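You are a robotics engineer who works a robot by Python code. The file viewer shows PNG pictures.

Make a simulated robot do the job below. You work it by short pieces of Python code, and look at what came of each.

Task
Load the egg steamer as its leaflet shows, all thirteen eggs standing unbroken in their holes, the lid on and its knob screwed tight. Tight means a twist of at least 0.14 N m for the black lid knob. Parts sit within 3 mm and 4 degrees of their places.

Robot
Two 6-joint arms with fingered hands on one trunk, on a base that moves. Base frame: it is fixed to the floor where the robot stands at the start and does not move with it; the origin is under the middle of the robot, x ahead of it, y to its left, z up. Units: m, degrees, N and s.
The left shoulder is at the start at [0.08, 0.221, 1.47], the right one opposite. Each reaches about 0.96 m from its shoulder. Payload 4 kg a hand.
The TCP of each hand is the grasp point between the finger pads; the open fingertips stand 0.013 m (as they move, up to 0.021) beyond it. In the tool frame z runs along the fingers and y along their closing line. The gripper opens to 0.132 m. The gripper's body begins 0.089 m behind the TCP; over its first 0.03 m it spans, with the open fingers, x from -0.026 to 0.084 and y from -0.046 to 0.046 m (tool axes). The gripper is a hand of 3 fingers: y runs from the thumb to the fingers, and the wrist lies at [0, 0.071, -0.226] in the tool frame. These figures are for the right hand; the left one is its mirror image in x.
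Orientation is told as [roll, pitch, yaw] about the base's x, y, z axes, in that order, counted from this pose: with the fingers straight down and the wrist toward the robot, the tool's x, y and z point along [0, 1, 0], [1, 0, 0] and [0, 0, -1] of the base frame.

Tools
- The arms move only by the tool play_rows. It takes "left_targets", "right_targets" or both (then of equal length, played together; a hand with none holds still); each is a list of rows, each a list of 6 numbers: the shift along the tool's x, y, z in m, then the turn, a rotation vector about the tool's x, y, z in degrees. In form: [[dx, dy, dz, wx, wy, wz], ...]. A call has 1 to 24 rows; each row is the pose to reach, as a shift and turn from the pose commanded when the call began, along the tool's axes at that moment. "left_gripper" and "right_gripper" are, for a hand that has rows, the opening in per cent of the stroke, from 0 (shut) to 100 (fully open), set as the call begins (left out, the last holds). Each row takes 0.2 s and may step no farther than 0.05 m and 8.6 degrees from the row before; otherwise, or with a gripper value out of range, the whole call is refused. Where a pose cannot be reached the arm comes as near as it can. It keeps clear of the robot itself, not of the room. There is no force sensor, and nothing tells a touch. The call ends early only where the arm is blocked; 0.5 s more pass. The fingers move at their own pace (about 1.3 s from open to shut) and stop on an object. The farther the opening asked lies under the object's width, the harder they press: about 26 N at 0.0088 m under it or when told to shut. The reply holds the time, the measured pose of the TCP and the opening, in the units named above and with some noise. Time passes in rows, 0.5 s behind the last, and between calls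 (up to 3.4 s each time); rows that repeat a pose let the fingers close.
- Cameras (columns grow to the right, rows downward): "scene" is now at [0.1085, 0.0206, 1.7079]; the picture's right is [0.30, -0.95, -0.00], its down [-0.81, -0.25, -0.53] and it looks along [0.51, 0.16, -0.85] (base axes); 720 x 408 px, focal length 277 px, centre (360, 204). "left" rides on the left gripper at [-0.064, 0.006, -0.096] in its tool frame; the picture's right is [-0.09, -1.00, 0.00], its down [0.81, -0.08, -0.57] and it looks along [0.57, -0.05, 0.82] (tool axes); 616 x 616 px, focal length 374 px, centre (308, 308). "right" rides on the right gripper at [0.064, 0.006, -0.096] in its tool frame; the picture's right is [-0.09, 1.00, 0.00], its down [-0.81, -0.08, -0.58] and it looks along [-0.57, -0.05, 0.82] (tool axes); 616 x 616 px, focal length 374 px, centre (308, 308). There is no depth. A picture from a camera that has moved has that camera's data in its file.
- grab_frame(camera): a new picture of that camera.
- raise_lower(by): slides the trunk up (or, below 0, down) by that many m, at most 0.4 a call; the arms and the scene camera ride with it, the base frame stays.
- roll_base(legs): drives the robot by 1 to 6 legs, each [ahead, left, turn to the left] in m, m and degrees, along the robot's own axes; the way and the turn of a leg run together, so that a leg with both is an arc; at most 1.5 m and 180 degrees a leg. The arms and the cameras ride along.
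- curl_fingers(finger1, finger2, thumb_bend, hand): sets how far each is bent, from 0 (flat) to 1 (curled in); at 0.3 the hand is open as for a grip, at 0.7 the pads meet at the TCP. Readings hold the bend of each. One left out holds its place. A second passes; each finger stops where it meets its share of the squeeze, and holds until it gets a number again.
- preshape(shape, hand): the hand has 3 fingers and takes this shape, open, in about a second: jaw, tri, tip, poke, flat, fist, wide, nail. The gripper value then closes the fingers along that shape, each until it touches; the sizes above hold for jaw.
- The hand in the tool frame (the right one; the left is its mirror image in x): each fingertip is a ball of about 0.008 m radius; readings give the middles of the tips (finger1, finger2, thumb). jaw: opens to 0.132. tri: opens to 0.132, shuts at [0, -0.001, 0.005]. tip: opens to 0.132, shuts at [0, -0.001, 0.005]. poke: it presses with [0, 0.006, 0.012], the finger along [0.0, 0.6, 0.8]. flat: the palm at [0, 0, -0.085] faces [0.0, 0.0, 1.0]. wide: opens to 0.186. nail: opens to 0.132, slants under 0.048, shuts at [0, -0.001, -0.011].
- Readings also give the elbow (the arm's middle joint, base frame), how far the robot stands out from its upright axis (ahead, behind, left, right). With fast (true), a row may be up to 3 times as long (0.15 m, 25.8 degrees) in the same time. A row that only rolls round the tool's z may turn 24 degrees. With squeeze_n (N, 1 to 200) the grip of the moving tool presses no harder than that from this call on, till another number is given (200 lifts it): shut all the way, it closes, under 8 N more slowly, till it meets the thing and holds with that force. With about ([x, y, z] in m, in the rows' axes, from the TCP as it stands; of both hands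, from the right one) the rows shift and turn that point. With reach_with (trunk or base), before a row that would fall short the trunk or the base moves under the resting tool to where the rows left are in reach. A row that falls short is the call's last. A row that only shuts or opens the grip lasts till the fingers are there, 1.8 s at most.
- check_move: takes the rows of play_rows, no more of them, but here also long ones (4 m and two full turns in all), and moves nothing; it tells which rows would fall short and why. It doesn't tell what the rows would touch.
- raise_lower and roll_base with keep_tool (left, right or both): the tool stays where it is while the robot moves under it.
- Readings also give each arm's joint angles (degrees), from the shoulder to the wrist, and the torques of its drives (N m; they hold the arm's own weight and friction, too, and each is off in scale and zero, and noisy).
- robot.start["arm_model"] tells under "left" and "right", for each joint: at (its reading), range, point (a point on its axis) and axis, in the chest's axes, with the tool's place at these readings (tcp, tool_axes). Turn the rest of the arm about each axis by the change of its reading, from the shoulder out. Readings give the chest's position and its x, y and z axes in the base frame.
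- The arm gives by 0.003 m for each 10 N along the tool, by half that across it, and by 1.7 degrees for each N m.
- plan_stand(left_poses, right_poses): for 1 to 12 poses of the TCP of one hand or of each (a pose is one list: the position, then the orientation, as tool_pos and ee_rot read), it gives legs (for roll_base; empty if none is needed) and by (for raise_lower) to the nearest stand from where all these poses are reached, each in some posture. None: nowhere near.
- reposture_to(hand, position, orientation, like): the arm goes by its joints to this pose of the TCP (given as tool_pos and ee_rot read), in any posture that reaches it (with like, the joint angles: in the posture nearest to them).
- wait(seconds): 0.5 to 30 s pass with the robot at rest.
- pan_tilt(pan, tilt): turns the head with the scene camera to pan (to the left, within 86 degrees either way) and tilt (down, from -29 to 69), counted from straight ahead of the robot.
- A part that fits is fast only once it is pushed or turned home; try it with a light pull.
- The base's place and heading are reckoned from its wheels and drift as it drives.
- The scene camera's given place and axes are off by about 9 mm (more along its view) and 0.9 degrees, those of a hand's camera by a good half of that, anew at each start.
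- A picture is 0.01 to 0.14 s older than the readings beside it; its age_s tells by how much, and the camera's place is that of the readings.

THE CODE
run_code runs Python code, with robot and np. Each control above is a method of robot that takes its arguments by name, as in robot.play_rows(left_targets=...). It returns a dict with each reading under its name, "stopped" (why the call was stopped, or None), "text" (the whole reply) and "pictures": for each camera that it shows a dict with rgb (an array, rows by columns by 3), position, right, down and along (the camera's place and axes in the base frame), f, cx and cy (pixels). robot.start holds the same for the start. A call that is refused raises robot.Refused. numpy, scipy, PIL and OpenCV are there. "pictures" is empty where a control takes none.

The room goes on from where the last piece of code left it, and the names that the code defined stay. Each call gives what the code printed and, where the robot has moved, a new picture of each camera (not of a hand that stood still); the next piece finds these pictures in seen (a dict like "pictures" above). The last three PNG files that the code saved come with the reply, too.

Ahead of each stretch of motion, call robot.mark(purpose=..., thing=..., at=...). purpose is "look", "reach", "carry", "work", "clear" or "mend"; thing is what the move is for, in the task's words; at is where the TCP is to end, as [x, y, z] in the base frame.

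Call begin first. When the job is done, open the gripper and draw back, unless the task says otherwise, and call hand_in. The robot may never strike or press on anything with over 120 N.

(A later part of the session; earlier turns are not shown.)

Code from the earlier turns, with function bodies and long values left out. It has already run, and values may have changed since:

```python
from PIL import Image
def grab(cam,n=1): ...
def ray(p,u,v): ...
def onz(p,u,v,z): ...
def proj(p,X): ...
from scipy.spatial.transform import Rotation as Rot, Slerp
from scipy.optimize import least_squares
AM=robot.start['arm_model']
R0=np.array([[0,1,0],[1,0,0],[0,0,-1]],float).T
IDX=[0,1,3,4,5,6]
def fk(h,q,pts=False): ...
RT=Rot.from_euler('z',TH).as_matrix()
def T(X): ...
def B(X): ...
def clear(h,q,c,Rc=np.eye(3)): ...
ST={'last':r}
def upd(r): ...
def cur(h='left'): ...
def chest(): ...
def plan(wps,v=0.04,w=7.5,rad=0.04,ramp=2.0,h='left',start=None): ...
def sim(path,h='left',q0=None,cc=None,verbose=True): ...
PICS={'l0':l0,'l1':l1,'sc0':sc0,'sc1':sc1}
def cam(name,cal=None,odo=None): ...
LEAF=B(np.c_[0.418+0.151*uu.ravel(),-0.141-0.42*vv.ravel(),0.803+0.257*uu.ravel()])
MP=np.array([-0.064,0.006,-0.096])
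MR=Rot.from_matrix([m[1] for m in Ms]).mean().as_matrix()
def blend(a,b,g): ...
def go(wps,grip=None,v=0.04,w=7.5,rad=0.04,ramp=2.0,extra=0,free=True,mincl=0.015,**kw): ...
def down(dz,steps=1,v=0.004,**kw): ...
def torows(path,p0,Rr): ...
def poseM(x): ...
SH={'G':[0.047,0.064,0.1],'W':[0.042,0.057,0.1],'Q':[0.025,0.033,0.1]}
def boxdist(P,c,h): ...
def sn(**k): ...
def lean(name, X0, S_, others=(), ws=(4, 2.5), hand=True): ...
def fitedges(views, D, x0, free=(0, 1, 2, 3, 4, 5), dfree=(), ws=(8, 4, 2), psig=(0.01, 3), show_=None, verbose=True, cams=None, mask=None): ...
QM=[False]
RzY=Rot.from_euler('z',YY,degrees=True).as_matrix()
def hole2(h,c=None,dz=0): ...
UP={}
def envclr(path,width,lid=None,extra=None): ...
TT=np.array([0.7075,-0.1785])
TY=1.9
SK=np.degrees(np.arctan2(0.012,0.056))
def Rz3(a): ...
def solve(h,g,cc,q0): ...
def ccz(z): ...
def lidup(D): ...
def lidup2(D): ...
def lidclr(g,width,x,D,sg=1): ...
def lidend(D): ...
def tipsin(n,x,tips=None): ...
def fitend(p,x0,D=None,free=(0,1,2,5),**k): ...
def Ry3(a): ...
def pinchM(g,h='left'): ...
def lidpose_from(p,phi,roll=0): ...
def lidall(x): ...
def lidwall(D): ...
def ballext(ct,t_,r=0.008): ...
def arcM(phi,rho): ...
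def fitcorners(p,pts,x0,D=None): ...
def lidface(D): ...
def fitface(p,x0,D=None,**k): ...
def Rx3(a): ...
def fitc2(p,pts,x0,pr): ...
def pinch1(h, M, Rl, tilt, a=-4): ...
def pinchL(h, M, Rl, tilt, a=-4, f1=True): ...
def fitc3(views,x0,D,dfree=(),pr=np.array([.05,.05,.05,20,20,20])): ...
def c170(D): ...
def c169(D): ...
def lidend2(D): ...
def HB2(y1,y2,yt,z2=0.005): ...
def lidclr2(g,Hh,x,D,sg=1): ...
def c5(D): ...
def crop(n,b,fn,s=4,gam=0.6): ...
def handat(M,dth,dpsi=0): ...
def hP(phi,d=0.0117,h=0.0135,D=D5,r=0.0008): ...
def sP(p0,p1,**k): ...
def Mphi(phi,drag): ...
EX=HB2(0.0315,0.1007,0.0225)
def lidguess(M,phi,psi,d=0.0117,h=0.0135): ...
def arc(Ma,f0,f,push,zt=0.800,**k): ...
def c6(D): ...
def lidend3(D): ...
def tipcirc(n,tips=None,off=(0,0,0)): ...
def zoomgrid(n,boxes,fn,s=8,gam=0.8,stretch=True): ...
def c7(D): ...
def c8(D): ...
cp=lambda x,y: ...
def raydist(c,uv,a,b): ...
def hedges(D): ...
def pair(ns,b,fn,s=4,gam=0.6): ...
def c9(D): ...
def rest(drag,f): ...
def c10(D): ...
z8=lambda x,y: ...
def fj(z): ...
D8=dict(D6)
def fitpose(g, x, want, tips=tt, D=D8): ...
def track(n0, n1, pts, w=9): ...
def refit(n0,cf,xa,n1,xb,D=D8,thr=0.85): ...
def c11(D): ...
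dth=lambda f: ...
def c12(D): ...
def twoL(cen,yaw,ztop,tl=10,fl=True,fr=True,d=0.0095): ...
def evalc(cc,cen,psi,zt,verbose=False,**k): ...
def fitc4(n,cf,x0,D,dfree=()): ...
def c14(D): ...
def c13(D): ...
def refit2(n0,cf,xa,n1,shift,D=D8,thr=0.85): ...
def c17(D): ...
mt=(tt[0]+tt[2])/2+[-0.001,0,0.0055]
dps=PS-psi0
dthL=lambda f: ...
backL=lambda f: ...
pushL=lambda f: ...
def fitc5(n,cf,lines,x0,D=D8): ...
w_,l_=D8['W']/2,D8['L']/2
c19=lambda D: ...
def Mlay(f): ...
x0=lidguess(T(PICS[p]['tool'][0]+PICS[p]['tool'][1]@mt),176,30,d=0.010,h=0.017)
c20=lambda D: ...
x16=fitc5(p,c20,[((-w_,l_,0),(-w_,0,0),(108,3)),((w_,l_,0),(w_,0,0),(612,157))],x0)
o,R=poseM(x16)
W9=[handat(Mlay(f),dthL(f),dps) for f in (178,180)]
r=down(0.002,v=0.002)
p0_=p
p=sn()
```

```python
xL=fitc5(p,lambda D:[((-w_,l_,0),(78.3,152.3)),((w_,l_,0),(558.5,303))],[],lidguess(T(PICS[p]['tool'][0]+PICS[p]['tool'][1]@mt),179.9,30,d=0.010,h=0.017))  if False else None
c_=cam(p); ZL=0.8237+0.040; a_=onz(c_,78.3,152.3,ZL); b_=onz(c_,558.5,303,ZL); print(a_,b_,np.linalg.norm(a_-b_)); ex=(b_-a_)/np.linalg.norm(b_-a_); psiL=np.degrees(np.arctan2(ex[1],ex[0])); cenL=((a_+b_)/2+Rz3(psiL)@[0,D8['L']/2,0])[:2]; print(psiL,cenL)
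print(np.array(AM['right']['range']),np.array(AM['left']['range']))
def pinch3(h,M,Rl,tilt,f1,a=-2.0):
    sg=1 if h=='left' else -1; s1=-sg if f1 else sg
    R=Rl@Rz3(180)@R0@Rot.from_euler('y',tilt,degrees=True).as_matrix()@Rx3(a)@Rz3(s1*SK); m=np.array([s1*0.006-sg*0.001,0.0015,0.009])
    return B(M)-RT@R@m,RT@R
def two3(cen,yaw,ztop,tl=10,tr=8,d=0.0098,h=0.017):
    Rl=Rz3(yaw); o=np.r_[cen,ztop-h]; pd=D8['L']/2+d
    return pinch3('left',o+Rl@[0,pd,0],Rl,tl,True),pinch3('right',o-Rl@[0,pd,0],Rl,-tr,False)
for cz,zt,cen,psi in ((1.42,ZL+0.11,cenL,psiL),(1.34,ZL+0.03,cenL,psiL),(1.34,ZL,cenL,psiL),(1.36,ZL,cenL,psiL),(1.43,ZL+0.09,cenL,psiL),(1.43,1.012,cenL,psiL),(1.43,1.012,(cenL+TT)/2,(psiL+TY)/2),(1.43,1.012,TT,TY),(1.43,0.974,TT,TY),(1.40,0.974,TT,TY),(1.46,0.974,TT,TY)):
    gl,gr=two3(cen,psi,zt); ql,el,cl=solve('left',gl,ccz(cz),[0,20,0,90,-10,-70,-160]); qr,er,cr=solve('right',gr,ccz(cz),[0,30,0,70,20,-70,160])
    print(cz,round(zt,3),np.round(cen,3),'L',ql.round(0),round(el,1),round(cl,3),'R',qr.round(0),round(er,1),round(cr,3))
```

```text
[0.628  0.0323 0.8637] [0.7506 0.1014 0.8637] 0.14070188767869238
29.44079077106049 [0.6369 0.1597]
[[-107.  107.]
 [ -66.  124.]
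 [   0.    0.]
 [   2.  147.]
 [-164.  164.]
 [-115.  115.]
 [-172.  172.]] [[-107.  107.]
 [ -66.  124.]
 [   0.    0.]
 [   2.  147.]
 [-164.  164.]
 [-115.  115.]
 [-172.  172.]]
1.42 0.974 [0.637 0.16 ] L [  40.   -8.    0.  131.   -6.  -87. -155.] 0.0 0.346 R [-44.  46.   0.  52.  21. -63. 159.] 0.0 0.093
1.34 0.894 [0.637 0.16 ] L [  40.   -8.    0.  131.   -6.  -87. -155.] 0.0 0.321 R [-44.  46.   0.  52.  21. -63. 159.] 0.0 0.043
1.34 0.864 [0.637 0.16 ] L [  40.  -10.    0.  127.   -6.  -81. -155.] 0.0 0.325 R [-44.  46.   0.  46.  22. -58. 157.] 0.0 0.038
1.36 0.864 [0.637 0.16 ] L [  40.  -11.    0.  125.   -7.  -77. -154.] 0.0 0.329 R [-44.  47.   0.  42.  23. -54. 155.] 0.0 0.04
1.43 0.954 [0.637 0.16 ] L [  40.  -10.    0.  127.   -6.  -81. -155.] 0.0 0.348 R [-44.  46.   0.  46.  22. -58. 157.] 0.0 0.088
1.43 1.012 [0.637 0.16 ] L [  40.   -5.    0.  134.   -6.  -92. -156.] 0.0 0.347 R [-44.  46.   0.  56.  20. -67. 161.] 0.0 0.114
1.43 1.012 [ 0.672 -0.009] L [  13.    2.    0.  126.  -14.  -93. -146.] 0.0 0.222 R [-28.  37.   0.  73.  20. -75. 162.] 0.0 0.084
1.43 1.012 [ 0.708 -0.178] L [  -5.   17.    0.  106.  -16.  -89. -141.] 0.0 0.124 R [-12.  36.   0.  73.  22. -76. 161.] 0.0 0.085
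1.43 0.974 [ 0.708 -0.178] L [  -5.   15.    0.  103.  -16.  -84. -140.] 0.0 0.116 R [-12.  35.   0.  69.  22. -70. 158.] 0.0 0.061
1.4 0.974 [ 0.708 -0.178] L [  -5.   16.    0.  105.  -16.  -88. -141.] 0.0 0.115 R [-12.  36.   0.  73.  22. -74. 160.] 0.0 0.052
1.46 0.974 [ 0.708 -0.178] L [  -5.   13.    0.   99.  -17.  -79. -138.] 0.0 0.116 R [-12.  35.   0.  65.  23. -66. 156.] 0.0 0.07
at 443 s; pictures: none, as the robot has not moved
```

```python
cc=chest()
def Fq(h,q,cc): 
    p_,R_=fk(h,q); return cc[1]@p_+cc[0]-[0,0,0.005],cc[1]@R_
def HBr(y_act=0.045,yt=0.045):
    # right hand: finger2 active, finger1 flat
    a=HB2(y_act,0.1007,yt).copy(); n=21
    a[63:,0]*=-1; return a
EXR=HBr(); print(EXR[[0,21,42]],EXR[63:].round(3).tolist())
LT=T(LEAF)
def clr(h,g,q,cc,Hh):
    P=T(Hh[:,:3]@g[1].T+g[0]); Pl=(P-np.r_[TT,0])@RzY
    d={'leafarm':clear(h,q,cc[0]-[0,0,0.005],cc[1]),'leafhand':(np.linalg.norm(P[:,None]-LT[None],axis=2).min(1)-Hh[:,3]).min(),
       'steamer':(boxdist(Pl,np.array([0,0,0.879]),np.array([0.072,0.125,0.079]))-Hh[:,3]).min(),'shelf':(1.44-P[:,2]-Hh[:,3]).min(),'wall':(0.973-P[:,0]-Hh[:,3]).min()}
    return d
qR0=np.array(ST['last']['right_joint angles']); gl,gr=two3(cenL,psiL,ZL+0.10); qR1,e,_=solve('right',gr,cc,[0,30,0,70,20,-70,160]); print(qR0,qR1,e)
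def qpath(b,n=25):
    t=np.linspace(0,1,n)[:,None]; return qR0+(qR1-qR0)*t+np.array([b[0],b[1],0,b[2],0,b[3],0])*4*t*(1-t)
def rep(Q):
    out=[]
    for q in Q:
        g=Fq('right',q,cc); d=clr('right',g,q,cc,EXR); out.append(np.r_[T(g[0]),np.degrees(np.arccos(-g[1][2,2])),list(d.values())])
    return np.array(out)
print(rep(qpath([0,0,0,0]))[::2].round(3))
Q=qpath([0,0,22,0]); print(rep(Q)[::2].round(3))
g0=Fq('right',qR0,cc); print(T(g0[0]),T(cur('right')[0]))
```

```text
[[-0.012   0.045   0.005   0.008 ]
 [ 0.012   0.0999 -0.0137  0.008 ]
 [ 0.     -0.045   0.0045  0.009 ]] [[0.012, -0.028, -0.105, 0.018], [0.012, -0.028, -0.125, 0.018], [0.012, 0.0, -0.105, 0.018], [0.012, 0.0, -0.125, 0.018], [0.012, 0.028, -0.105, 0.018], [0.012, 0.028, -0.125, 0.018], [-0.012, -0.028, -0.105, 0.018], [-0.012, -0.028, -0.125, 0.018], [-0.012, 0.0, -0.105, 0.018], [-0.012, 0.0, -0.125, 0.018], [-0.012, 0.028, -0.105, 0.018], [-0.012, 0.028, -0.125, 0.018], [0.04, 0.006, -0.108, 0.024], [0.064, 0.006, -0.108, 0.024], [-0.0, 0.01, -0.15, 0.042], [-0.0, 0.026, -0.172, 0.042], [-0.0, 0.048, -0.2, 0.042], [-0.0, 0.071, -0.226, 0.052]]
[  41.8   64.2    0.    21.6  -28.1 -114.9  -47.1] [-43.4697  45.6633   0.      49.8631  21.7074 -60.9358 158.2137] 1.6190231012189388e-13
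code267:21: RuntimeWarning: invalid value encountered in arccos
  g=Fq('right',q,cc); d=clr('right',g,q,cc,EXR); out.append(np.r_[T(g[0]),np.degrees(np.arccos(-g[1][2,2])),list(d.values())])
[[ 0.316 -0.845  1.       nan  0.313  0.29   0.56   0.162  0.539]
 [ 0.402 -0.842  0.991 12.23   0.254  0.22   0.498  0.166  0.466]
 [ 0.485 -0.823  0.989 23.082  0.191  0.158  0.438  0.171  0.393]
 [ 0.562 -0.788  0.99  32.159  0.123  0.111  0.381  0.175  0.326]
 [ 0.629 -0.738  0.991 38.984  0.07   0.067  0.329  0.179  0.273]
 [ 0.685 -0.673  0.992 43.11   0.056  0.056  0.265  0.184  0.223]
 [ 0.728 -0.595  0.989 44.204  0.091  0.1    0.193  0.188  0.176]
 [ 0.757 -0.506  0.982 42.129  0.09   0.129  0.122  0.192  0.144]
 [ 0.774 -0.407  0.973 36.984  0.083  0.148  0.029  0.195  0.127]
 [ 0.777 -0.298  0.962 29.075  0.077  0.153  0.004  0.199  0.124]
 [ 0.766 -0.183  0.954 18.856  0.072  0.144 -0.008  0.203  0.136]
 [ 0.74  -0.064  0.95   7.149  0.069  0.133 -0.017  0.206  0.162]
 [ 0.699  0.055  0.955  8.242  0.089  0.147  0.027  0.209  0.201]]
[[ 0.316 -0.845  1.       nan  0.313  0.29   0.56   0.162  0.539]
 [ 0.419 -0.868  1.031 18.659  0.266  0.239  0.518  0.126  0.454]
 [ 0.518 -0.862  1.07  34.458  0.226  0.195  0.478  0.098  0.366]
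 [ 0.607 -0.83   1.109 46.883  0.184  0.179  0.443  0.076  0.295]
 [ 0.681 -0.775  1.139 55.352  0.159  0.158  0.406  0.063  0.242]
 [ 0.741 -0.703  1.156 59.431  0.159  0.159  0.353  0.056  0.191]
 [ 0.786 -0.618  1.158 59.016  0.156  0.192  0.296  0.057  0.148]
 [ 0.817 -0.521  1.145 54.414  0.143  0.217  0.222  0.065  0.12 ]
 [ 0.832 -0.414  1.119 46.237  0.132  0.222  0.164  0.079  0.106]
 [ 0.831 -0.298  1.083 35.215  0.12   0.21   0.122  0.101  0.105]
 [ 0.809 -0.178  1.041 22.049  0.107  0.179  0.071  0.129  0.119]
 [ 0.765 -0.058  0.997  7.366  0.09   0.137  0.025  0.166  0.15 ]
 [ 0.699  0.055  0.955  8.242  0.089  0.147  0.027  0.209  0.201]]
[ 0.3164 -0.845   1.0003] [ 0.32   -0.8485  1.0009]
at 443 s; pictures: none, as the robot has not moved
```

```python
PICS['scJ']=grab('scene',4); c_=cam('scJ')
def onu(c,u,v,U): o,d=ray(c,u,v); return o+d*(U-o[0])/d[0]
a=onu(c_,565,178,0.975); b=onu(c_,620,109,0.975); print('lower shelf rear-left',a.round(3),'front-left',onz(c_,597,248,a[2]).round(3)); print('upper shelf rear-left',b.round(3),'front-left',onz(c_,680,184,b[2]).round(3))
foot_=onz(c_,603,205,a[2]+0.03); print('rod foot',foot_.round(3),'rod top',onu(c_,634,175,foot_[0]).round(3))
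print('top shelf front',onu(c_,400,15,0.975).round(3))
crop('scJ',(480,60,720,330),'/tmp/a.png',4.5,0.7)
best=[]
for b2 in (-25,-15,-5,5):
  for b4 in (30,45,60,75):
    for b1 in (-15,0):
      for b6 in (0,-15):
        Q=qpath([b1,b2,b4,b6],13); 
        if Q[:,5].min()<-115.01: continue
        S=rep(Q); L_=np.linalg.norm(np.diff(S[:,:3],axis=0),axis=1).sum(); best.append((round(L_,2),b1,b2,b4,b6,round(np.nanmax(S[:,3])),S[1:-1,4:].min(0).round(3).tolist(),S[:,0].max().round(2)))
for b in sorted(best):
    if min(b[6][:2])>0.06 and b[6][3]>0.02: print(b)
```

```text
lower shelf rear-left [ 0.975 -0.695  0.964] front-left [ 0.682 -0.677  0.964]
upper shelf rear-left [ 0.975 -0.696  1.239] front-left [ 0.677 -0.674  1.239]
rod foot [ 0.827 -0.74   0.994] rod top [ 0.827 -0.738  1.126]
top shelf front [ 0.975 -0.05   1.454]
(np.float64(1.19), -15, -15, 45, -15, 54, [0.068, 0.07, 0.019, 0.09, 0.179], np.float64(0.76))
(np.float64(1.19), 0, -15, 45, -15, 54, [0.073, 0.068, 0.016, 0.09, 0.164], np.float64(0.76))
(np.float64(1.23), -15, -25, 60, 0, 70, [0.062, 0.062, 0.018, 0.107, 0.186], np.float64(0.76))
(np.float64(1.23), -15, -5, 30, -15, 50, [0.095, 0.088, 0.025, 0.067, 0.138], np.float64(0.8))
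(np.float64(1.23), 0, -25, 60, 0, 70, [0.072, 0.074, 0.014, 0.107, 0.172], np.float64(0.76))
(np.float64(1.23), 0, -5, 30, -15, 50, [0.087, 0.104, 0.022, 0.067, 0.136], np.float64(0.78))
(np.float64(1.24), 0, -25, 75, -15, 69, [0.09, 0.107, 0.041, 0.035, 0.182], np.float64(0.75))
(np.float64(1.25), -15, -25, 75, -15, 69, [0.1, 0.086, 0.043, 0.035, 0.196], np.float64(0.73))
(np.float64(1.28), -15, -15, 45, 0, 66, [0.091, 0.091, 0.023, 0.09, 0.144], np.float64(0.81))
(np.float64(1.28), 0, -15, 45, 0, 66, [0.08, 0.106, 0.018, 0.09, 0.144], np.float64(0.79))
(np.float64(1.32), -15, -5, 30, 0, 62, [0.097, 0.119, 0.029, 0.067, 0.109], np.float64(0.85))
(np.float64(1.33), 0, -5, 30, 0, 62, [0.087, 0.135, 0.024, 0.067, 0.118], np.float64(0.82))
(np.float64(1.34), -15, -25, 75, 0, 83, [0.1, 0.123, 0.048, 0.035, 0.184], np.float64(0.76))
(np.float64(1.34), 0, -25, 75, 0, 82, [0.09, 0.123, 0.045, 0.035, 0.161], np.float64(0.77))
at 443 s; pictures: a.png
```

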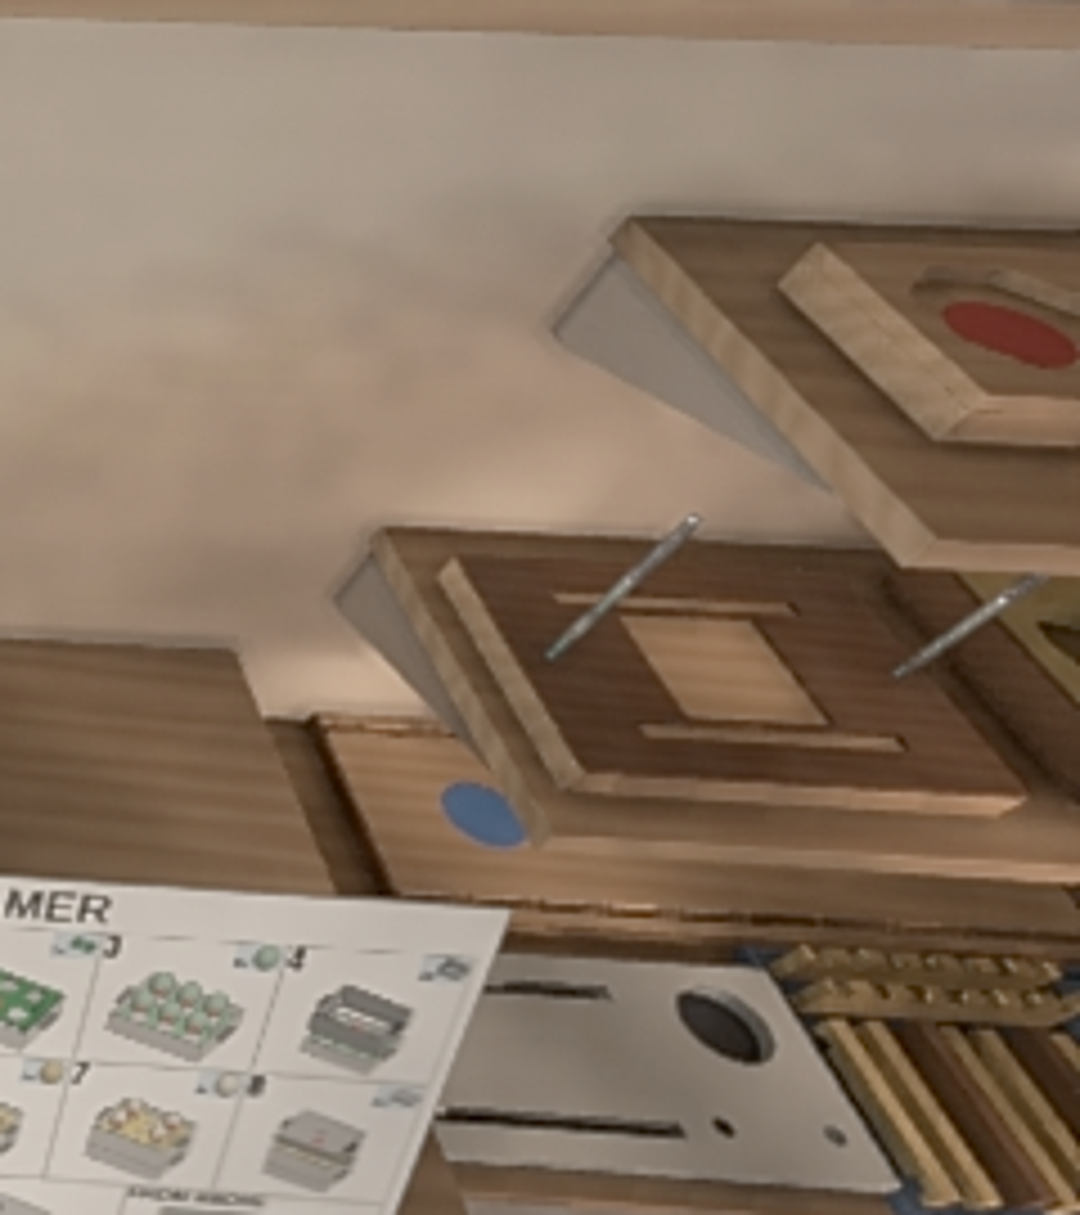

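```python
LT2=LT[::3]
def armballs(h,q,cc):
    _,_,P=fk(h,q,True); P=T(P@cc[1].T+cc[0]-[0,0,0.005]); out=[np.r_[P[3],0.065]]
    for t in np.linspace(0,1,7): out.append(np.r_[P[4]+(P[5]-P[4])*t,0.045]); out.append(np.r_[P[1]+(P[3]-P[1])*t,0.06])
    return np.array(out)
def clr2(h,g,q,cc,Hh):
    P=np.r_[np.c_[T(Hh[:,:3]@g[1].T+g[0]),Hh[:,3]],armballs(h,q,cc)]; r_=P[:,3]; P=P[:,:3]; Pl=(P-np.r_[TT,0])@RzY
    return np.array([(np.linalg.norm(P[:,None]-LT2[None],axis=2).min(1)-r_).min(),(boxdist(Pl,np.array([0,0,0.879]),np.array([0.072,0.125,0.079]))-r_).min(),
        (boxdist(P,np.array([0.85,0,1.6]),np.array([0.15,2,0.18]))-r_).min(),(boxdist(P,np.array([0.83,-1.16,0.95]),np.array([0.17,0.5,0.35]))-r_).min()])
gl,gr=two3(cenL,psiL,ZL+0.12); qR1,e,_=solve('right',gr,cc,qR1)
ts=np.linspace(0,1,21)[:,None]; EXs=EXR[list(range(0,63,3))+list(range(63,len(EXR)))]
def qp(z,ts=ts):
    b=np.zeros((2,7)); b[:,IDX]=z.reshape(2,6); return qR0+(qR1-qR0)*ts+b[0]*4*ts*(1-ts)+b[1]*10*ts*(1-ts)*(2*ts-1)
def cost(z):
    Q=qp(z); G=[Fq('right',q,cc) for q in Q]; P=np.array([g[0] for g in G]); C=np.array([clr2('right',g,q,cc,EXs) for g,q in zip(G,Q)])
    tl=np.array([np.linalg.norm(g[1][:2,2]) for g in G])
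    return np.r_[np.diff(P,axis=0).ravel()*10,np.maximum(0,np.array([0.08,0.05,0.06,0.10])-C[1:-1]).ravel()*100,tl*0.35,np.maximum(0,-112-Q[1:,5])*0.3,np.diff(Q,axis=0).ravel()*0.015]
z0=np.zeros((2,6)); z0[0]=[-10,-25,75,0,-10,0]
s=least_squares(cost,z0.ravel(),x_scale=10,max_nfev=30,diff_step=1e-3); zR=s.x; print(zR.round(0),s.cost)
Q=qp(zR)
for q in Q[::2]:
    g=Fq('right',q,cc); print(q.round(0),T(g[0]).round(3),round(np.degrees(np.arcsin(min(1,np.linalg.norm(g[1][:2,2]))))),clr2('right',g,q,cc,EXR).round(3))
```

```text
[  5. -47.  82.  16. -26. -10.  -5.  38. -45.   9. -11.  27.] 86.33576671215995
[  42.   64.    0.   22.  -28. -115.  -47.] [ 0.316 -0.845  1.   ] 0 [0.29  0.522 0.321 0.226]
[  38.   18.    0.   87.  -24. -112.  -49.] [ 0.315 -0.724  0.894] 22 [0.176 0.433 0.428 0.245]
[  32.   -6.    0.  124.  -16. -111.  -37.] [ 0.312 -0.597  0.953] 40 [0.13  0.378 0.453 0.269]
[  24.  -13.    0.  138.   -7. -112.  -16.] [ 0.343 -0.535  1.015] 51 [0.157 0.338 0.432 0.276]
[  15.   -6.    0.  134.    3. -114.   14.] [ 0.412 -0.511  1.029] 53 [0.103 0.277 0.385 0.233]
[   4.    8.    0.  119.   13. -115.   47.] [ 0.514 -0.481  1.019] 44 [0.011 0.185 0.287 0.163]
[  -7.   26.    0.   97.   21. -114.   80.] [ 0.618 -0.407  1.025] 27 [0.02  0.07  0.163 0.164]
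[ -18.   43.    0.   74.   27. -110.  112.] [ 0.684 -0.283  1.062] 14 [0.084 0.079 0.072 0.275]
[ -28.   56.    0.   56.   30. -101.  138.] [ 0.705 -0.14   1.095] 17 [0.104 0.115 0.042 0.421]
[-36.  58.   0.  47.  28. -86. 155.] [ 0.704 -0.014  1.075] 19 [0.095 0.116 0.068 0.493]
[-43.  46.   0.  53.  21. -64. 160.] [0.699 0.055 0.975] 8 [0.095 0.037 0.171 0.539]
at 443 s; pictures: none, as the robot has not moved
```

```python
def sbox(P,c,h):
    d=np.abs(P-c)-h; return np.linalg.norm(np.maximum(d,0),axis=1)+np.minimum(d.max(1),0)
def clr3(h,g,q,cc,Hh):
    c=clr2(h,g,q,cc,Hh); P=T(Hh[:,:3]@g[1].T+g[0]); c[0]=min(c[0],(sbox(P,np.array([0.494,-0.351,0.56]),np.array([0.076,0.21,0.5]))-Hh[:,3]).min()); return c
def cost(z):
    Q=qp(z); G=[Fq('right',q,cc) for q in Q]; P=np.array([g[0] for g in G]); C=np.array([clr3('right',g,q,cc,EXs) for g,q in zip(G,Q)])
    tl=np.array([np.linalg.norm(g[1][:2,2]) for g in G])
    return np.r_[np.diff(P,axis=0).ravel()*10,np.maximum(0,np.array([0.065,0.045,0.06,0.10])-C[1:-1]).ravel()*150,tl*0.3,np.maximum(0,-112-Q[1:,5])*0.3,np.maximum(0,Q[:,6]-165)*0.3,np.diff(Q,axis=0).ravel()*0.015]
res_=[]
for b0 in ([0,-10,65,0,-10,45],[-15,-15,75,0,-18,20],[10,0,50,10,-10,55]):
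    z0=np.zeros((2,6)); z0[0]=b0
    s=least_squares(cost,z0.ravel()+0.1,x_scale=10,max_nfev=25,diff_step=1e-3); res_.append((s.cost,s.x)); print(s.x.round(0),s.cost)
zR=min(res_,key=lambda a:a[0])[1]; Q=qp(zR)
for q in Q[::2]:
    g=Fq('right',q,cc); print(q.round(0),T(g[0]).round(3),round(np.degrees(np.arcsin(min(1,np.linalg.norm(g[1][:2,2]))))),clr3('right',g,q,cc,EXR).round(3))
```

```text
[ -8. -28.  82.  -4. -22.  63.  -4.   9.  -8.  -2.  -9.   3.] 4.571498429547454
[  3. -47. 100.   9. -22. -62.  -1.  10. -15.  31. -14.  -7.] 4.939290637753911
[ -7. -29.  75.  -7. -23.   9.  -2.   8. -11.   6. -10.  -4.] 4.467334064878605
[  42.   64.    0.   22.  -28. -115.  -47.] [ 0.316 -0.845  1.   ] 0 [0.219 0.522 0.321 0.226]
[  32.   46.    0.   60.  -30. -111.  -20.] [ 0.415 -0.867  1.034] 37 [0.18  0.422 0.254 0.151]
[  22.   34.    0.   87.  -28. -110.    4.] [ 0.479 -0.799  1.105] 59 [0.122 0.366 0.215 0.112]
[  12.   28.    0.  104.  -24. -110.   26.] [ 0.519 -0.702  1.155] 69 [0.092 0.331 0.196 0.101]
[   2.   25.    0.  112.  -18. -112.   46.] [ 0.557 -0.605  1.173] 68 [0.065 0.294 0.179 0.1  ]
[  -8.   26.    0.  113.  -10. -112.   66.] [ 0.601 -0.505  1.167] 61 [0.072 0.22  0.153 0.127]
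[ -17.   30.    0.  107.   -2. -111.   84.] [ 0.645 -0.399  1.146] 50 [0.097 0.161 0.118 0.195]
[ -25.   34.    0.   97.    5. -107.  102.] [ 0.681 -0.284  1.116] 37 [0.102 0.125 0.086 0.291]
[-33.  39.   0.  84.  12. -98. 121.] [ 0.7   -0.165  1.079] 23 [0.096 0.095 0.077 0.401]
[-39.  43.   0.  69.  18. -84. 140.] [ 0.702 -0.048  1.032] 9 [0.082 0.066 0.107 0.516]
[-43.  46.   0.  53.  21. -64. 160.] [0.699 0.055 0.975] 8 [0.095 0.037 0.171 0.539]
at 443 s; pictures: none, as the robot has not moved
```

```python
ST['cmdR']=cur('right')
def cmd(h): return ST['cmd'] if h=='left' else ST['cmdR']
def setcmd(h,g): ST['cmd' if h=='left' else 'cmdR']=g
def play2(PL=None,PR=None,**kw):
    n=max(len(PL or []),len(PR or [])); assert n<=24; a={}
    for h,P in (('left',PL),('right',PR)):
        if P: P=list(P)+[P[-1]]*(n-len(P)); a[h+'_targets']=torows(P,*cmd(h))
    r=upd(robot.play_rows(**a,**kw))
    for h,P in (('left',PL),('right',PR)):
        if P: setcmd(h,P[-1])
    if r.get('stopped'): print(r['text'])
    show2(); return r
def show2():
    r=ST['last']
    for h in ('left','right'):
        m=cur(h); c=cmd(h); print(h[0],T(m[0]).round(4),'m-c',(T(m[0]-c[0])*1000).round(1),T(np.degrees(Rot.from_matrix(m[1]@c[1].T).as_rotvec())).round(1),'q',np.round(r[h+'_joint angles']).astype(int),'tq',r[h+'_joint torques'],'w',r[h+'_width'],r[h+'_bend'],r[h+'_fingertips'])
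    print('t',r['clock'],'chest',r['chest position'])
f0_=Fq('right',qR0,cc); dp=ST['cmdR'][0]-f0_[0]; dr=Rot.from_matrix(ST['cmdR'][1]@f0_[1].T).as_rotvec()
tt_=np.linspace(0,1,41)[1:,None]; WR=[]
for t,q in zip(tt_[:,0],qp(zR,tt_)):
    g=Fq('right',q,cc); WR.append((g[0]+dp*(1-t),Rot.from_rotvec(dr*(1-t)).as_matrix()@g[1]))
WR[-1]=gr
PR1=plan(WR[:19],v=0.042,w=8,rad=0.005,ramp=2,start=ST['cmdR']); PR2=plan(WR[19:],v=0.042,w=8,rad=0.005,ramp=2.5,start=WR[18]); print(len(PR1),len(PR2))
print(sim(PR1+PR2,'right'))
c=ST['cmd']; g1=(c[0]-c[1][:,2]*0.035,c[1]); gm=blend(c,gl,0.45); gm=(gm[0]+[0,0,0.05],gm[1])
PL1=plan([g1,gm,gl],v=0.025,w=4,rad=0.03,ramp=2.5,start=c); print(len(PL1),sim(PL1)); envclr(PL1,0.06,extra=EX)
print('over lid',[round(float((T(EX[:,:3]@g[1].T+g[0])[:,2]-EX[:,3]).min()),3) for g in PL1])
print(robot.check_move(left_targets=torows(PL1+[PL1[-1]]*(len(PR1)-len(PL1)),*c),right_targets=torows(PR1,*ST['cmdR']))['text'])
```

```text
18 18
rows 36 err 0.2 leaflet clear 0.098 jump 12 qend [-43.  46.   0.  53.  21. -64. 160.] min [ -43.   26.    0.   12.  -30. -112.  -43.] max [ 41.  69.   0. 113.  21. -64. 160.]
(0.19086765281018703, np.float64(0.09831557775798397), array([-43.4692,  45.7361,   0.    ,  53.0585,  21.0855, -63.979 , 159.5578]))
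rows 15 err 0.0 leaflet clear 0.072 jump 9 qend [  40.   -7.    0.  132.   -7.  -88. -155.] min [  -6.   -7.    0.   66.  -49.  -99. -155.] max [  40.   25.    0.  132.   -7.  -88. -123.]
15 (3.9988749893399785e-11, np.float64(0.07195596978613486), array([  39.8824,   -7.1564,    0.    ,  131.6533,   -6.6391,  -88.0885, -155.2125]))
  clear mm {'steamer': (27.5, 1), 'eggs': (43.7, 0), 'wall': (186.6, 1), 'shelf': (184.0, 14), 'table': (31.2, 0), 'leaflet': (100.3, 0)}
over lid [0.844, 0.857, 0.878, 0.89, 0.903, 0.915, 0.928, 0.939, 0.946, 0.95, 0.953, 0.956, 0.959, 0.961, 0.962]
every row is in reach
left fingertips at the last pose, as now bent (base frame): [[0.522, 0.316, 0.969], [0.489, 0.248, 0.995], [0.568, 0.349, 0.968]]
right fingertips at the last pose, as now bent (base frame): [[0.652, -0.494, 1.235], [0.631, -0.5, 1.227], [0.663, -0.415, 1.108]]
at 443 s; pictures: scene
```

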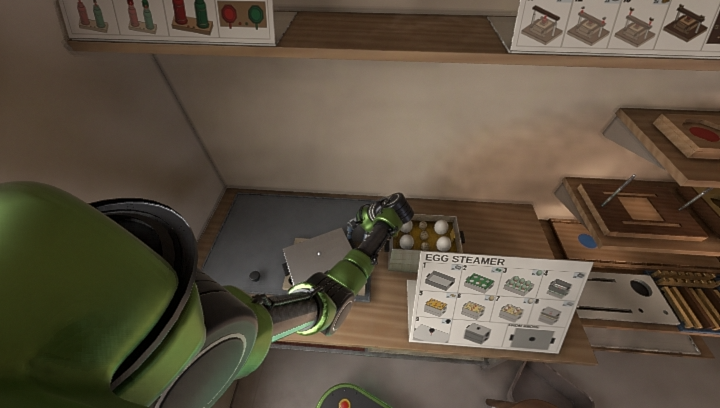

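```python
robot.mark(purpose='clear',thing='lid',at=[float(a) for a in g1[0]])
r=upd(robot.curl_fingers(finger1=0.52,thumb_bend=0.50,hand='left')); print(r['left_fingertips'],r['left_bend'])
robot.mark(purpose='reach',thing='lid',at=[float(a) for a in gr[0]])
r=upd(robot.curl_fingers(finger1=0.04,finger2=0.52,thumb_bend=0.52,hand='right')); print(r['right_fingertips'],r['right_bend'],r['left_fingertips'])
pRel=sn(); print(pRel)
r=play2(PL1,PR1,squeeze_n=30)
p=sn(); print(p)
```

```text
[[-0.0116, 0.0376, 0.0065], [0.0125, 0.1007, -0.0107], [-0.0001, -0.058, 0.0019]] [0.52, 0.04, 0.48]
[[0.0118, 0.0998, -0.0102], [-0.0121, 0.0388, 0.0063], [-0.0002, -0.0397, 0.0035]] [0.04, 0.51, 0.52] [[-0.0117, 0.0374, 0.0063], [0.0125, 0.1007, -0.0107], [-0.0001, -0.0641, -0.0012]]
l198
l [0.5841 0.2569 0.9753] m-c [-0.8 -1.6 -1.3] [ 0.1  0.  -0.1] q [  40   -8    0  132   -6  -87 -156] tq [-0.87, 5.18, -0.27, 6.12, 0.03, 0.39, 0.01] w 0.087 [0.52, 0.04, 0.48] [[-0.0117, 0.0374, 0.0063], [0.0125, 0.1007, -0.0107], [-0.0001, -0.0641, -0.0012]]
r [ 0.5894 -0.5266  1.1708] m-c [-1.7  6.   0.5] [-0.1  0.2  0.1] q [  -6   25    0  114  -12 -112   61] tq [-1.36, 21.98, 0.71, 5.68, -0.42, 0.57, 0.05] w 0.1252 [0.04, 0.52, 0.52] [[0.0118, 0.0998, -0.0102], [-0.0118, 0.0381, 0.0058], [-0.0002, -0.0397, 0.0035]]
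t 450.9 chest [0.0886, -0.0061, 1.422]
l199
at 451 s; pictures: scene, right, left
```

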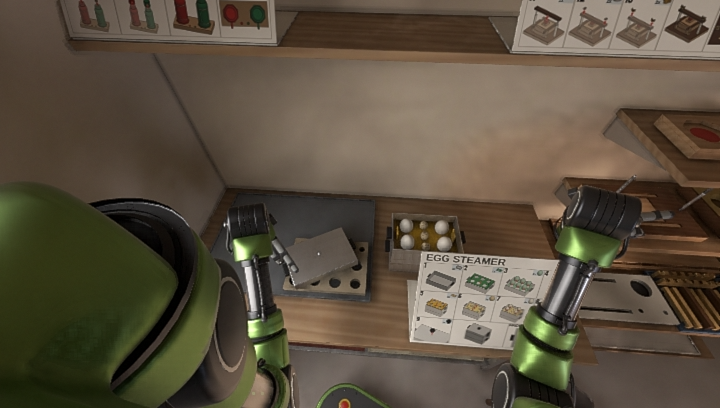

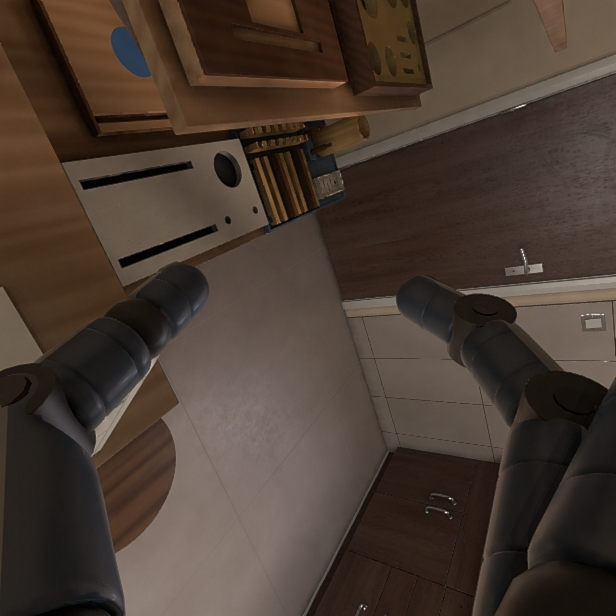

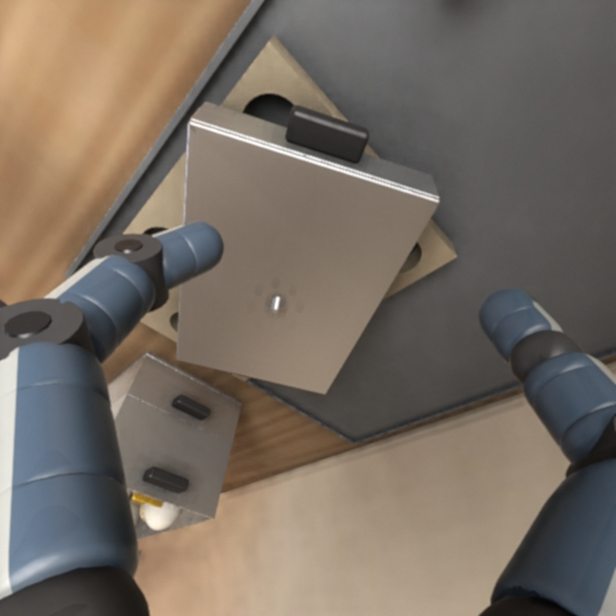

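```python
zoomgrid(p,[(175,95,215,135),(420,170,455,210),(165,345,195,375),(310,378,340,408)],'/tmp/a.png',s=8)
def lidup(D):
    # right-side-up lid: origin at the top face's centre, z up
    w,l,H=D['W']/2,D['L']/2,D['H']
    return [((-w,l,0),(-w,-l,0),(-1,0,0),0),((w,l,0),(w,-l,0),(1,0,0),0),((-w,-l,0),(w,-l,0),(0,-1,0),0)]
def cU(D):
    w,l,H=D['W']/2,D['L']/2,D['H']
    return [((-w,l,0),(188.8,120.5)),((w,l,0),(440,199.5)),((-w,-l,0),(176.3,361)),((w,-l,0),(324.8,394.3))]
xU=fitc4(p,cU,np.r_[cenL,ZL,0,0,psiL],D8); print(xU.round(4))
xU2,_=fitedges([(p,lidup)],D8,xU,ws=(3,2),psig=(0.002,1),show_='/tmp/b.png')
```

```text
res [ 0.1  0.1 -0.2  0.1 -0.6 -0.2  0.7  0. ] [] o [0.6375 0.1599 0.8627] x [ 0.861  0.508 -0.007] y [-0.508  0.861 -0.014] phi -0.8
[ 0.6375  0.1599  0.8627 -0.822   0.415  30.559 ]
pose [0.6374 0.1607 0.8627] [-0.94  0.11 30.21] {} sd [0.0005 0.0008 0.0003 0.2549 0.233  0.1103]
    [(18, 0.0), (24, -0.0), (24, -0.0)]
at 451 s; pictures: a.png, b.png
```

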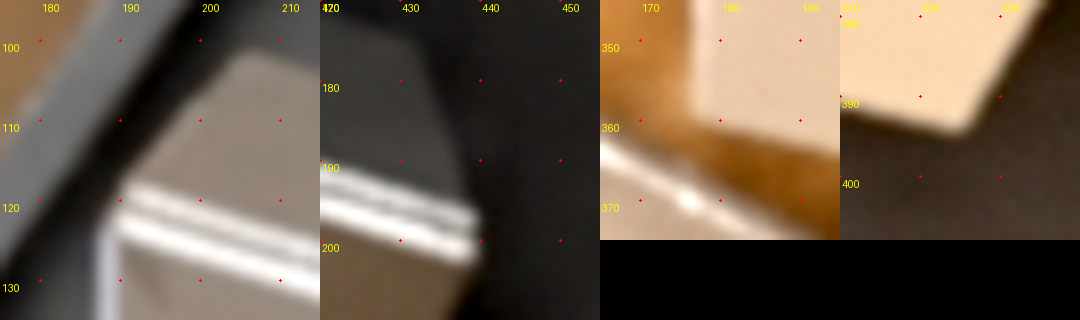

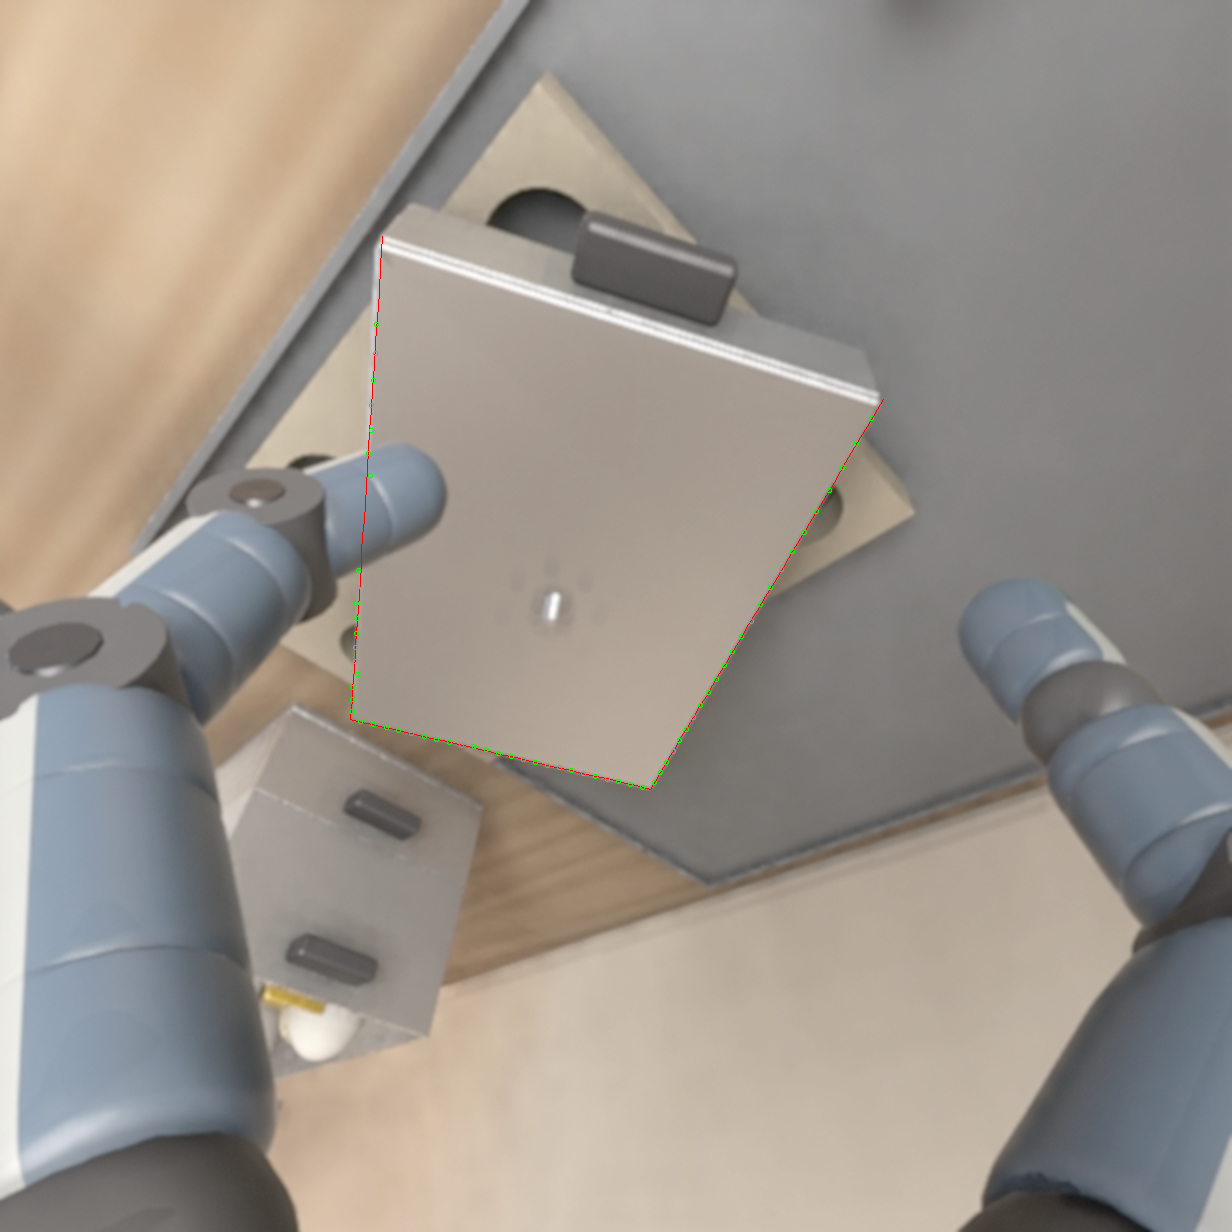

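```python
cenL=np.array([0.6375,0.1603]); psiL=30.3; ZL=0.8632
print(MP,MR,{k:np.round(v,4).tolist() for k,v in UP.items()})
Sx=np.diag([-1,1,1.]); MPr=Sx@MP; MRr=Sx@MR@np.diag([-1,1,1.])
def camat(g): 
    R=RT.T@g[1]@MRr; return dict(position=T(g[0]+g[1]@MPr),right=R[:,0],down=R[:,1],along=R[:,2],f=374,cx=308,cy=308)
pr=grab('right',2); print(T(pr['position']),camat(cur('right'))['position'],T(pr['right']),camat(cur('right'))['right'],pr['f'])
for i in range(22,40,2):
    c_=camat(WR[i]); print(i,c_['position'].round(3),{k:proj(c_,UP[k]+[0,0,0.02]).round().astype(int).tolist() for k in UP if k[0]=='W'})
```

```text
[-0.064  0.006 -0.096] [[-0.0927  0.8148  0.5723]
 [-0.9957 -0.0758 -0.0533]
 [-0.0001 -0.5747  0.8183]] {'QF': [0.7489, -0.1762, 0.9229], 'QM': [0.7078, -0.1775, 0.9229], 'QN': [0.6667, -0.1788, 0.9229], 'WFR': [0.7417, -0.2348, 0.9287], 'WNR': [0.6775, -0.2368, 0.9289], 'WFL': [0.7381, -0.1182, 0.9289], 'WNL': [0.6739, -0.1202, 0.9289]}
[ 0.6178 -0.4405  1.2407] [ 0.6193 -0.4392  1.2402] [-0.2939 -0.5315  0.7944] [-0.2941 -0.5307  0.7949] 373.7
22 [ 0.662 -0.359  1.242] {'WFR': [-523, 306], 'WNR': [-370, 446], 'WFL': [-1796, 608], 'WNL': [-1266, 802]}
24 [ 0.683 -0.315  1.236] {'WFR': [-169, 281], 'WNR': [-82, 386], 'WFL': [-615, 431], 'WNL': [-445, 559]}
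26 [ 0.703 -0.27   1.227] {'WFR': [21, 252], 'WNR': [85, 342], 'WFL': [-238, 360], 'WNL': [-137, 461]}
28 [ 0.721 -0.224  1.214] {'WFR': [153, 214], 'WNR': [206, 299], 'WFL': [-38, 309], 'WNL': [38, 397]}
30 [ 0.736 -0.178  1.197] {'WFR': [263, 162], 'WNR': [311, 250], 'WFL': [96, 259], 'WNL': [163, 344]}
32 [ 0.746 -0.134  1.175] {'WFR': [375, 82], 'WNR': [421, 184], 'WFL': [204, 200], 'WNL': [268, 289]}
34 [ 0.752 -0.092  1.149] {'WFR': [521, -65], 'WNR': [564, 76], 'WFL': [307, 115], 'WNL': [375, 220]}
36 [ 0.753 -0.054  1.117] {'WFR': [830, -465], 'WNR': [840, -165], 'WFL': [434, -41], 'WNL': [514, 112]}
38 [ 0.75  -0.021  1.081] {'WFR': [8965, -12432], 'WNR': [2436, -1675], 'WFL': [719, -524], 'WNL': [800, -140]}
at 451 s; pictures: none, as the robot has not moved
```

```python
print(SH)
for i in range(112,200):
    n='l%d'%i
    if n not in PICS: continue
    c_=cam(n); o=[]
    for k in ('WFR','WNR','WNL'):
        X=UP[k]+[0,0,0.005]; d=X-c_['position']; dd=d@c_['along']; uv=proj(c_,X)
        if 0.06<dd and np.linalg.norm(d)<0.36 and min(uv)>35 and max(uv)<580: o.append('%s d%.2f az%d el%d (%d,%d)'%(k,np.linalg.norm(d),np.degrees(np.arctan2(d[1],d[0])),np.degrees(np.arcsin(-d[2]/np.linalg.norm(d))),*uv))
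    if o: print(n,' | '.join(o))
```

```text
{'G': [np.float64(0.047190955808409235), np.float64(0.06316202061205053), np.float64(0.07329415329332083)], 'W': [np.float64(0.04337089532445155), np.float64(0.05498681441226284), np.float64(0.09113400518907021)], 'Q': [0.026, 0.0329, 0.089]}
l114 WFR d0.14 az-140 el61 (309,256) | WNR d0.18 az-158 el45 (222,357)
l115 WFR d0.13 az-139 el57 (311,284) | WNR d0.16 az-158 el40 (217,388)
l116 WFR d0.13 az-139 el57 (311,288) | WNR d0.16 az-158 el40 (216,392)
l117 WFR d0.12 az-138 el56 (313,290) | WNR d0.16 az-157 el39 (217,394)
l118 WFR d0.12 az-138 el56 (313,292) | WNR d0.16 az-157 el39 (217,396)
l119 WFR d0.12 az-135 el52 (315,291) | WNR d0.16 az-154 el37 (220,392)
l120 WFR d0.12 az-135 el52 (315,292) | WNR d0.16 az-154 el37 (220,393)
l124 WFR d0.13 az84 el75 (204,86) | WNR d0.14 az154 el61 (310,261) | WNL d0.20 az113 el37 (87,367)
l125 WFR d0.11 az89 el73 (194,100) | WNR d0.13 az155 el56 (314,289) | WNL d0.19 az114 el33 (73,397)
l126 WFR d0.11 az89 el73 (194,99) | WNR d0.12 az156 el55 (317,294) | WNL d0.19 az114 el32 (70,403)
l127 WFR d0.11 az89 el72 (187,105) | WNR d0.12 az154 el54 (312,298) | WNL d0.19 az114 el32 (66,407)
l131 WNL d0.18 az167 el43 (351,384)
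l132 WNL d0.17 az167 el39 (348,412)
l133 WNL d0.16 az167 el38 (349,420)
l134 WNL d0.16 az167 el38 (348,420)
l138 WNR d0.19 az-115 el39 (569,394) | WNL d0.14 az-165 el60 (320,265)
l139 WNL d0.13 az-167 el57 (310,284)
l140 WNL d0.12 az-167 el57 (309,285)
l141 WNL d0.12 az-167 el57 (307,285)
l142 WNR d0.23 az-115 el51 (526,312) | WNL d0.19 az-168 el69 (332,207)
l147 WFR d0.22 az-68 el49 (302,289) | WNR d0.22 az-95 el51 (189,295)
l148 WFR d0.22 az-52 el40 (396,317) | WNR d0.20 az-74 el45 (284,323) | WNL d0.14 az-27 el75 (310,62)
l149 WFR d0.28 az-79 el33 (326,380) | WNR d0.28 az-95 el33 (239,374) | WNL d0.20 az-101 el52 (232,245)
l150 WFR d0.22 az-65 el45 (106,336) | WNL d0.16 az-104 el81 (221,77)
l151 WNL d0.12 az-149 el78 (207,71)
l152 WNL d0.12 az-148 el78 (206,71)
l153 WFR d0.19 az-59 el26 (67,374) | WNL d0.10 az-57 el65 (192,105)
l154 WFR d0.19 az-59 el26 (64,374) | WNL d0.09 az-58 el66 (190,100)
l155 WFR d0.19 az-59 el26 (63,374) | WNL d0.09 az-58 el66 (189,100)
l156 WFR d0.19 az-59 el25 (61,379) | WNL d0.09 az-59 el65 (187,105)
l163 WFR d0.25 az-156 el43 (42,301)
l164 WFR d0.25 az-156 el43 (43,298)
l165 WFR d0.25 az-156 el43 (45,302)
l166 WFR d0.32 az-124 el32 (148,437) | WNR d0.36 az-133 el28 (69,447)
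l167 WFR d0.28 az-148 el48 (104,257)
l168 WFR d0.28 az-148 el48 (106,258)
l169 WFR d0.28 az-153 el50 (103,267)
l184 WFR d0.30 az-121 el39 (79,224)
l185 WFR d0.31 az-121 el40 (77,221)
l186 WFR d0.31 az-121 el40 (84,219)
l187 WFR d0.30 az-121 el42 (79,221)
l188 WFR d0.29 az-121 el42 (78,225)
l189 WFR d0.29 az-121 el42 (79,225)
l190 WFR d0.29 az-122 el42 (72,224)
l191 WFR d0.30 az-121 el43 (81,219)
at 451 s; pictures: none, as the robot has not moved
```

```python
QM[0]=False
def leanrep(k,ns,hand=True):
    for n in ns:
        oth=[(hole2(j),SH[j[0]]) for j in UP if j!=k]
        z=lean(n,hole2(k),SH['W'],oth,ws=(6,3,2),hand=hand)
        if z: h_=z[2]; print(k,n,'lean %.1f +- %.1f'%(z[0][3],z[1]),'toward',(np.array([h_[1],-h_[0]])).round(2),'view',round(z[4]),'n',z[3],'off',((z[0][:3]-hole2(k))*1000).round(1))
leanrep('WFR',['l120','l127','l147','l148','l149','l150','l153','l156','l163','l164','l165','l166','l167','l168','l169','l184','l186','l187','l188','l190'])
leanrep('WNR',['l127','l138','l142','l147','l148','l149','l166'])
ims=[]
for n in ('l147','l148','l149','l163','l167','l186'):
    u,v=proj(cam(n),hole2('WFR')).astype(int); u=max(u,80); ims.append(np.array(Image.fromarray(PICS[n]['rgb'][v-80:v+80,u-80:u+80]).resize((400,400),Image.BICUBIC)))
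Image.fromarray(np.vstack([np.hstack(ims[:3]),np.hstack(ims[3:])])).save('/tmp/a.png')
```

```text
WFR l120 lean -0.3 +- 0.4 toward [-0.7   0.71] view 36 n 78 off [ 0.2  0.8 -0.7]
WFR l127 lean 0.6 +- 0.7 toward [ 1.   -0.01] view 17 n 75 off [1.6 0.5 0.4]
WFR l149 lean -4.3 +- 0.8 toward [-0.98 -0.18] view 56 n 92 off [ 1.2 -5.7 -2.2]
WFR l184 lean -0.0 +- 1.8 toward [-0.86  0.52] view 50 n 46 off [-3.5 -1.4 -3.1]
WFR l186 lean -0.2 +- 1.4 toward [-0.86  0.52] view 49 n 55 off [-1.1 -2.1 -2. ]
WFR l187 lean 0.7 +- 1.3 toward [-0.85  0.53] view 46 n 56 off [-1.1 -0.7 -0.8]
WFR l188 lean -0.8 +- 1.4 toward [-0.85  0.53] view 47 n 53 off [-2.5 -1.6 -1.8]
WFR l190 lean 1.2 +- 1.5 toward [-0.85  0.53] view 47 n 46 off [-0.4 -0.3 -0.4]
WNR l127 lean -0.2 +- 0.5 toward [0.43 0.9 ] view 34 n 82 off [ 1.6 -0.   0.9]
WNR l142 lean 0.7 +- 0.8 toward [-0.91  0.43] view 38 n 69 off [ 0.5 -0.2  1.1]
WNR l148 lean -4.6 +- 1.7 toward [-0.96 -0.27] view 44 n 47 off [ 0.5 -0.4 -0.8]
WNR l149 lean -2.5 +- 0.7 toward [-1.    0.09] view 56 n 94 off [ 0.6 -3.3 -1. ]
at 451 s; pictures: a.png
```

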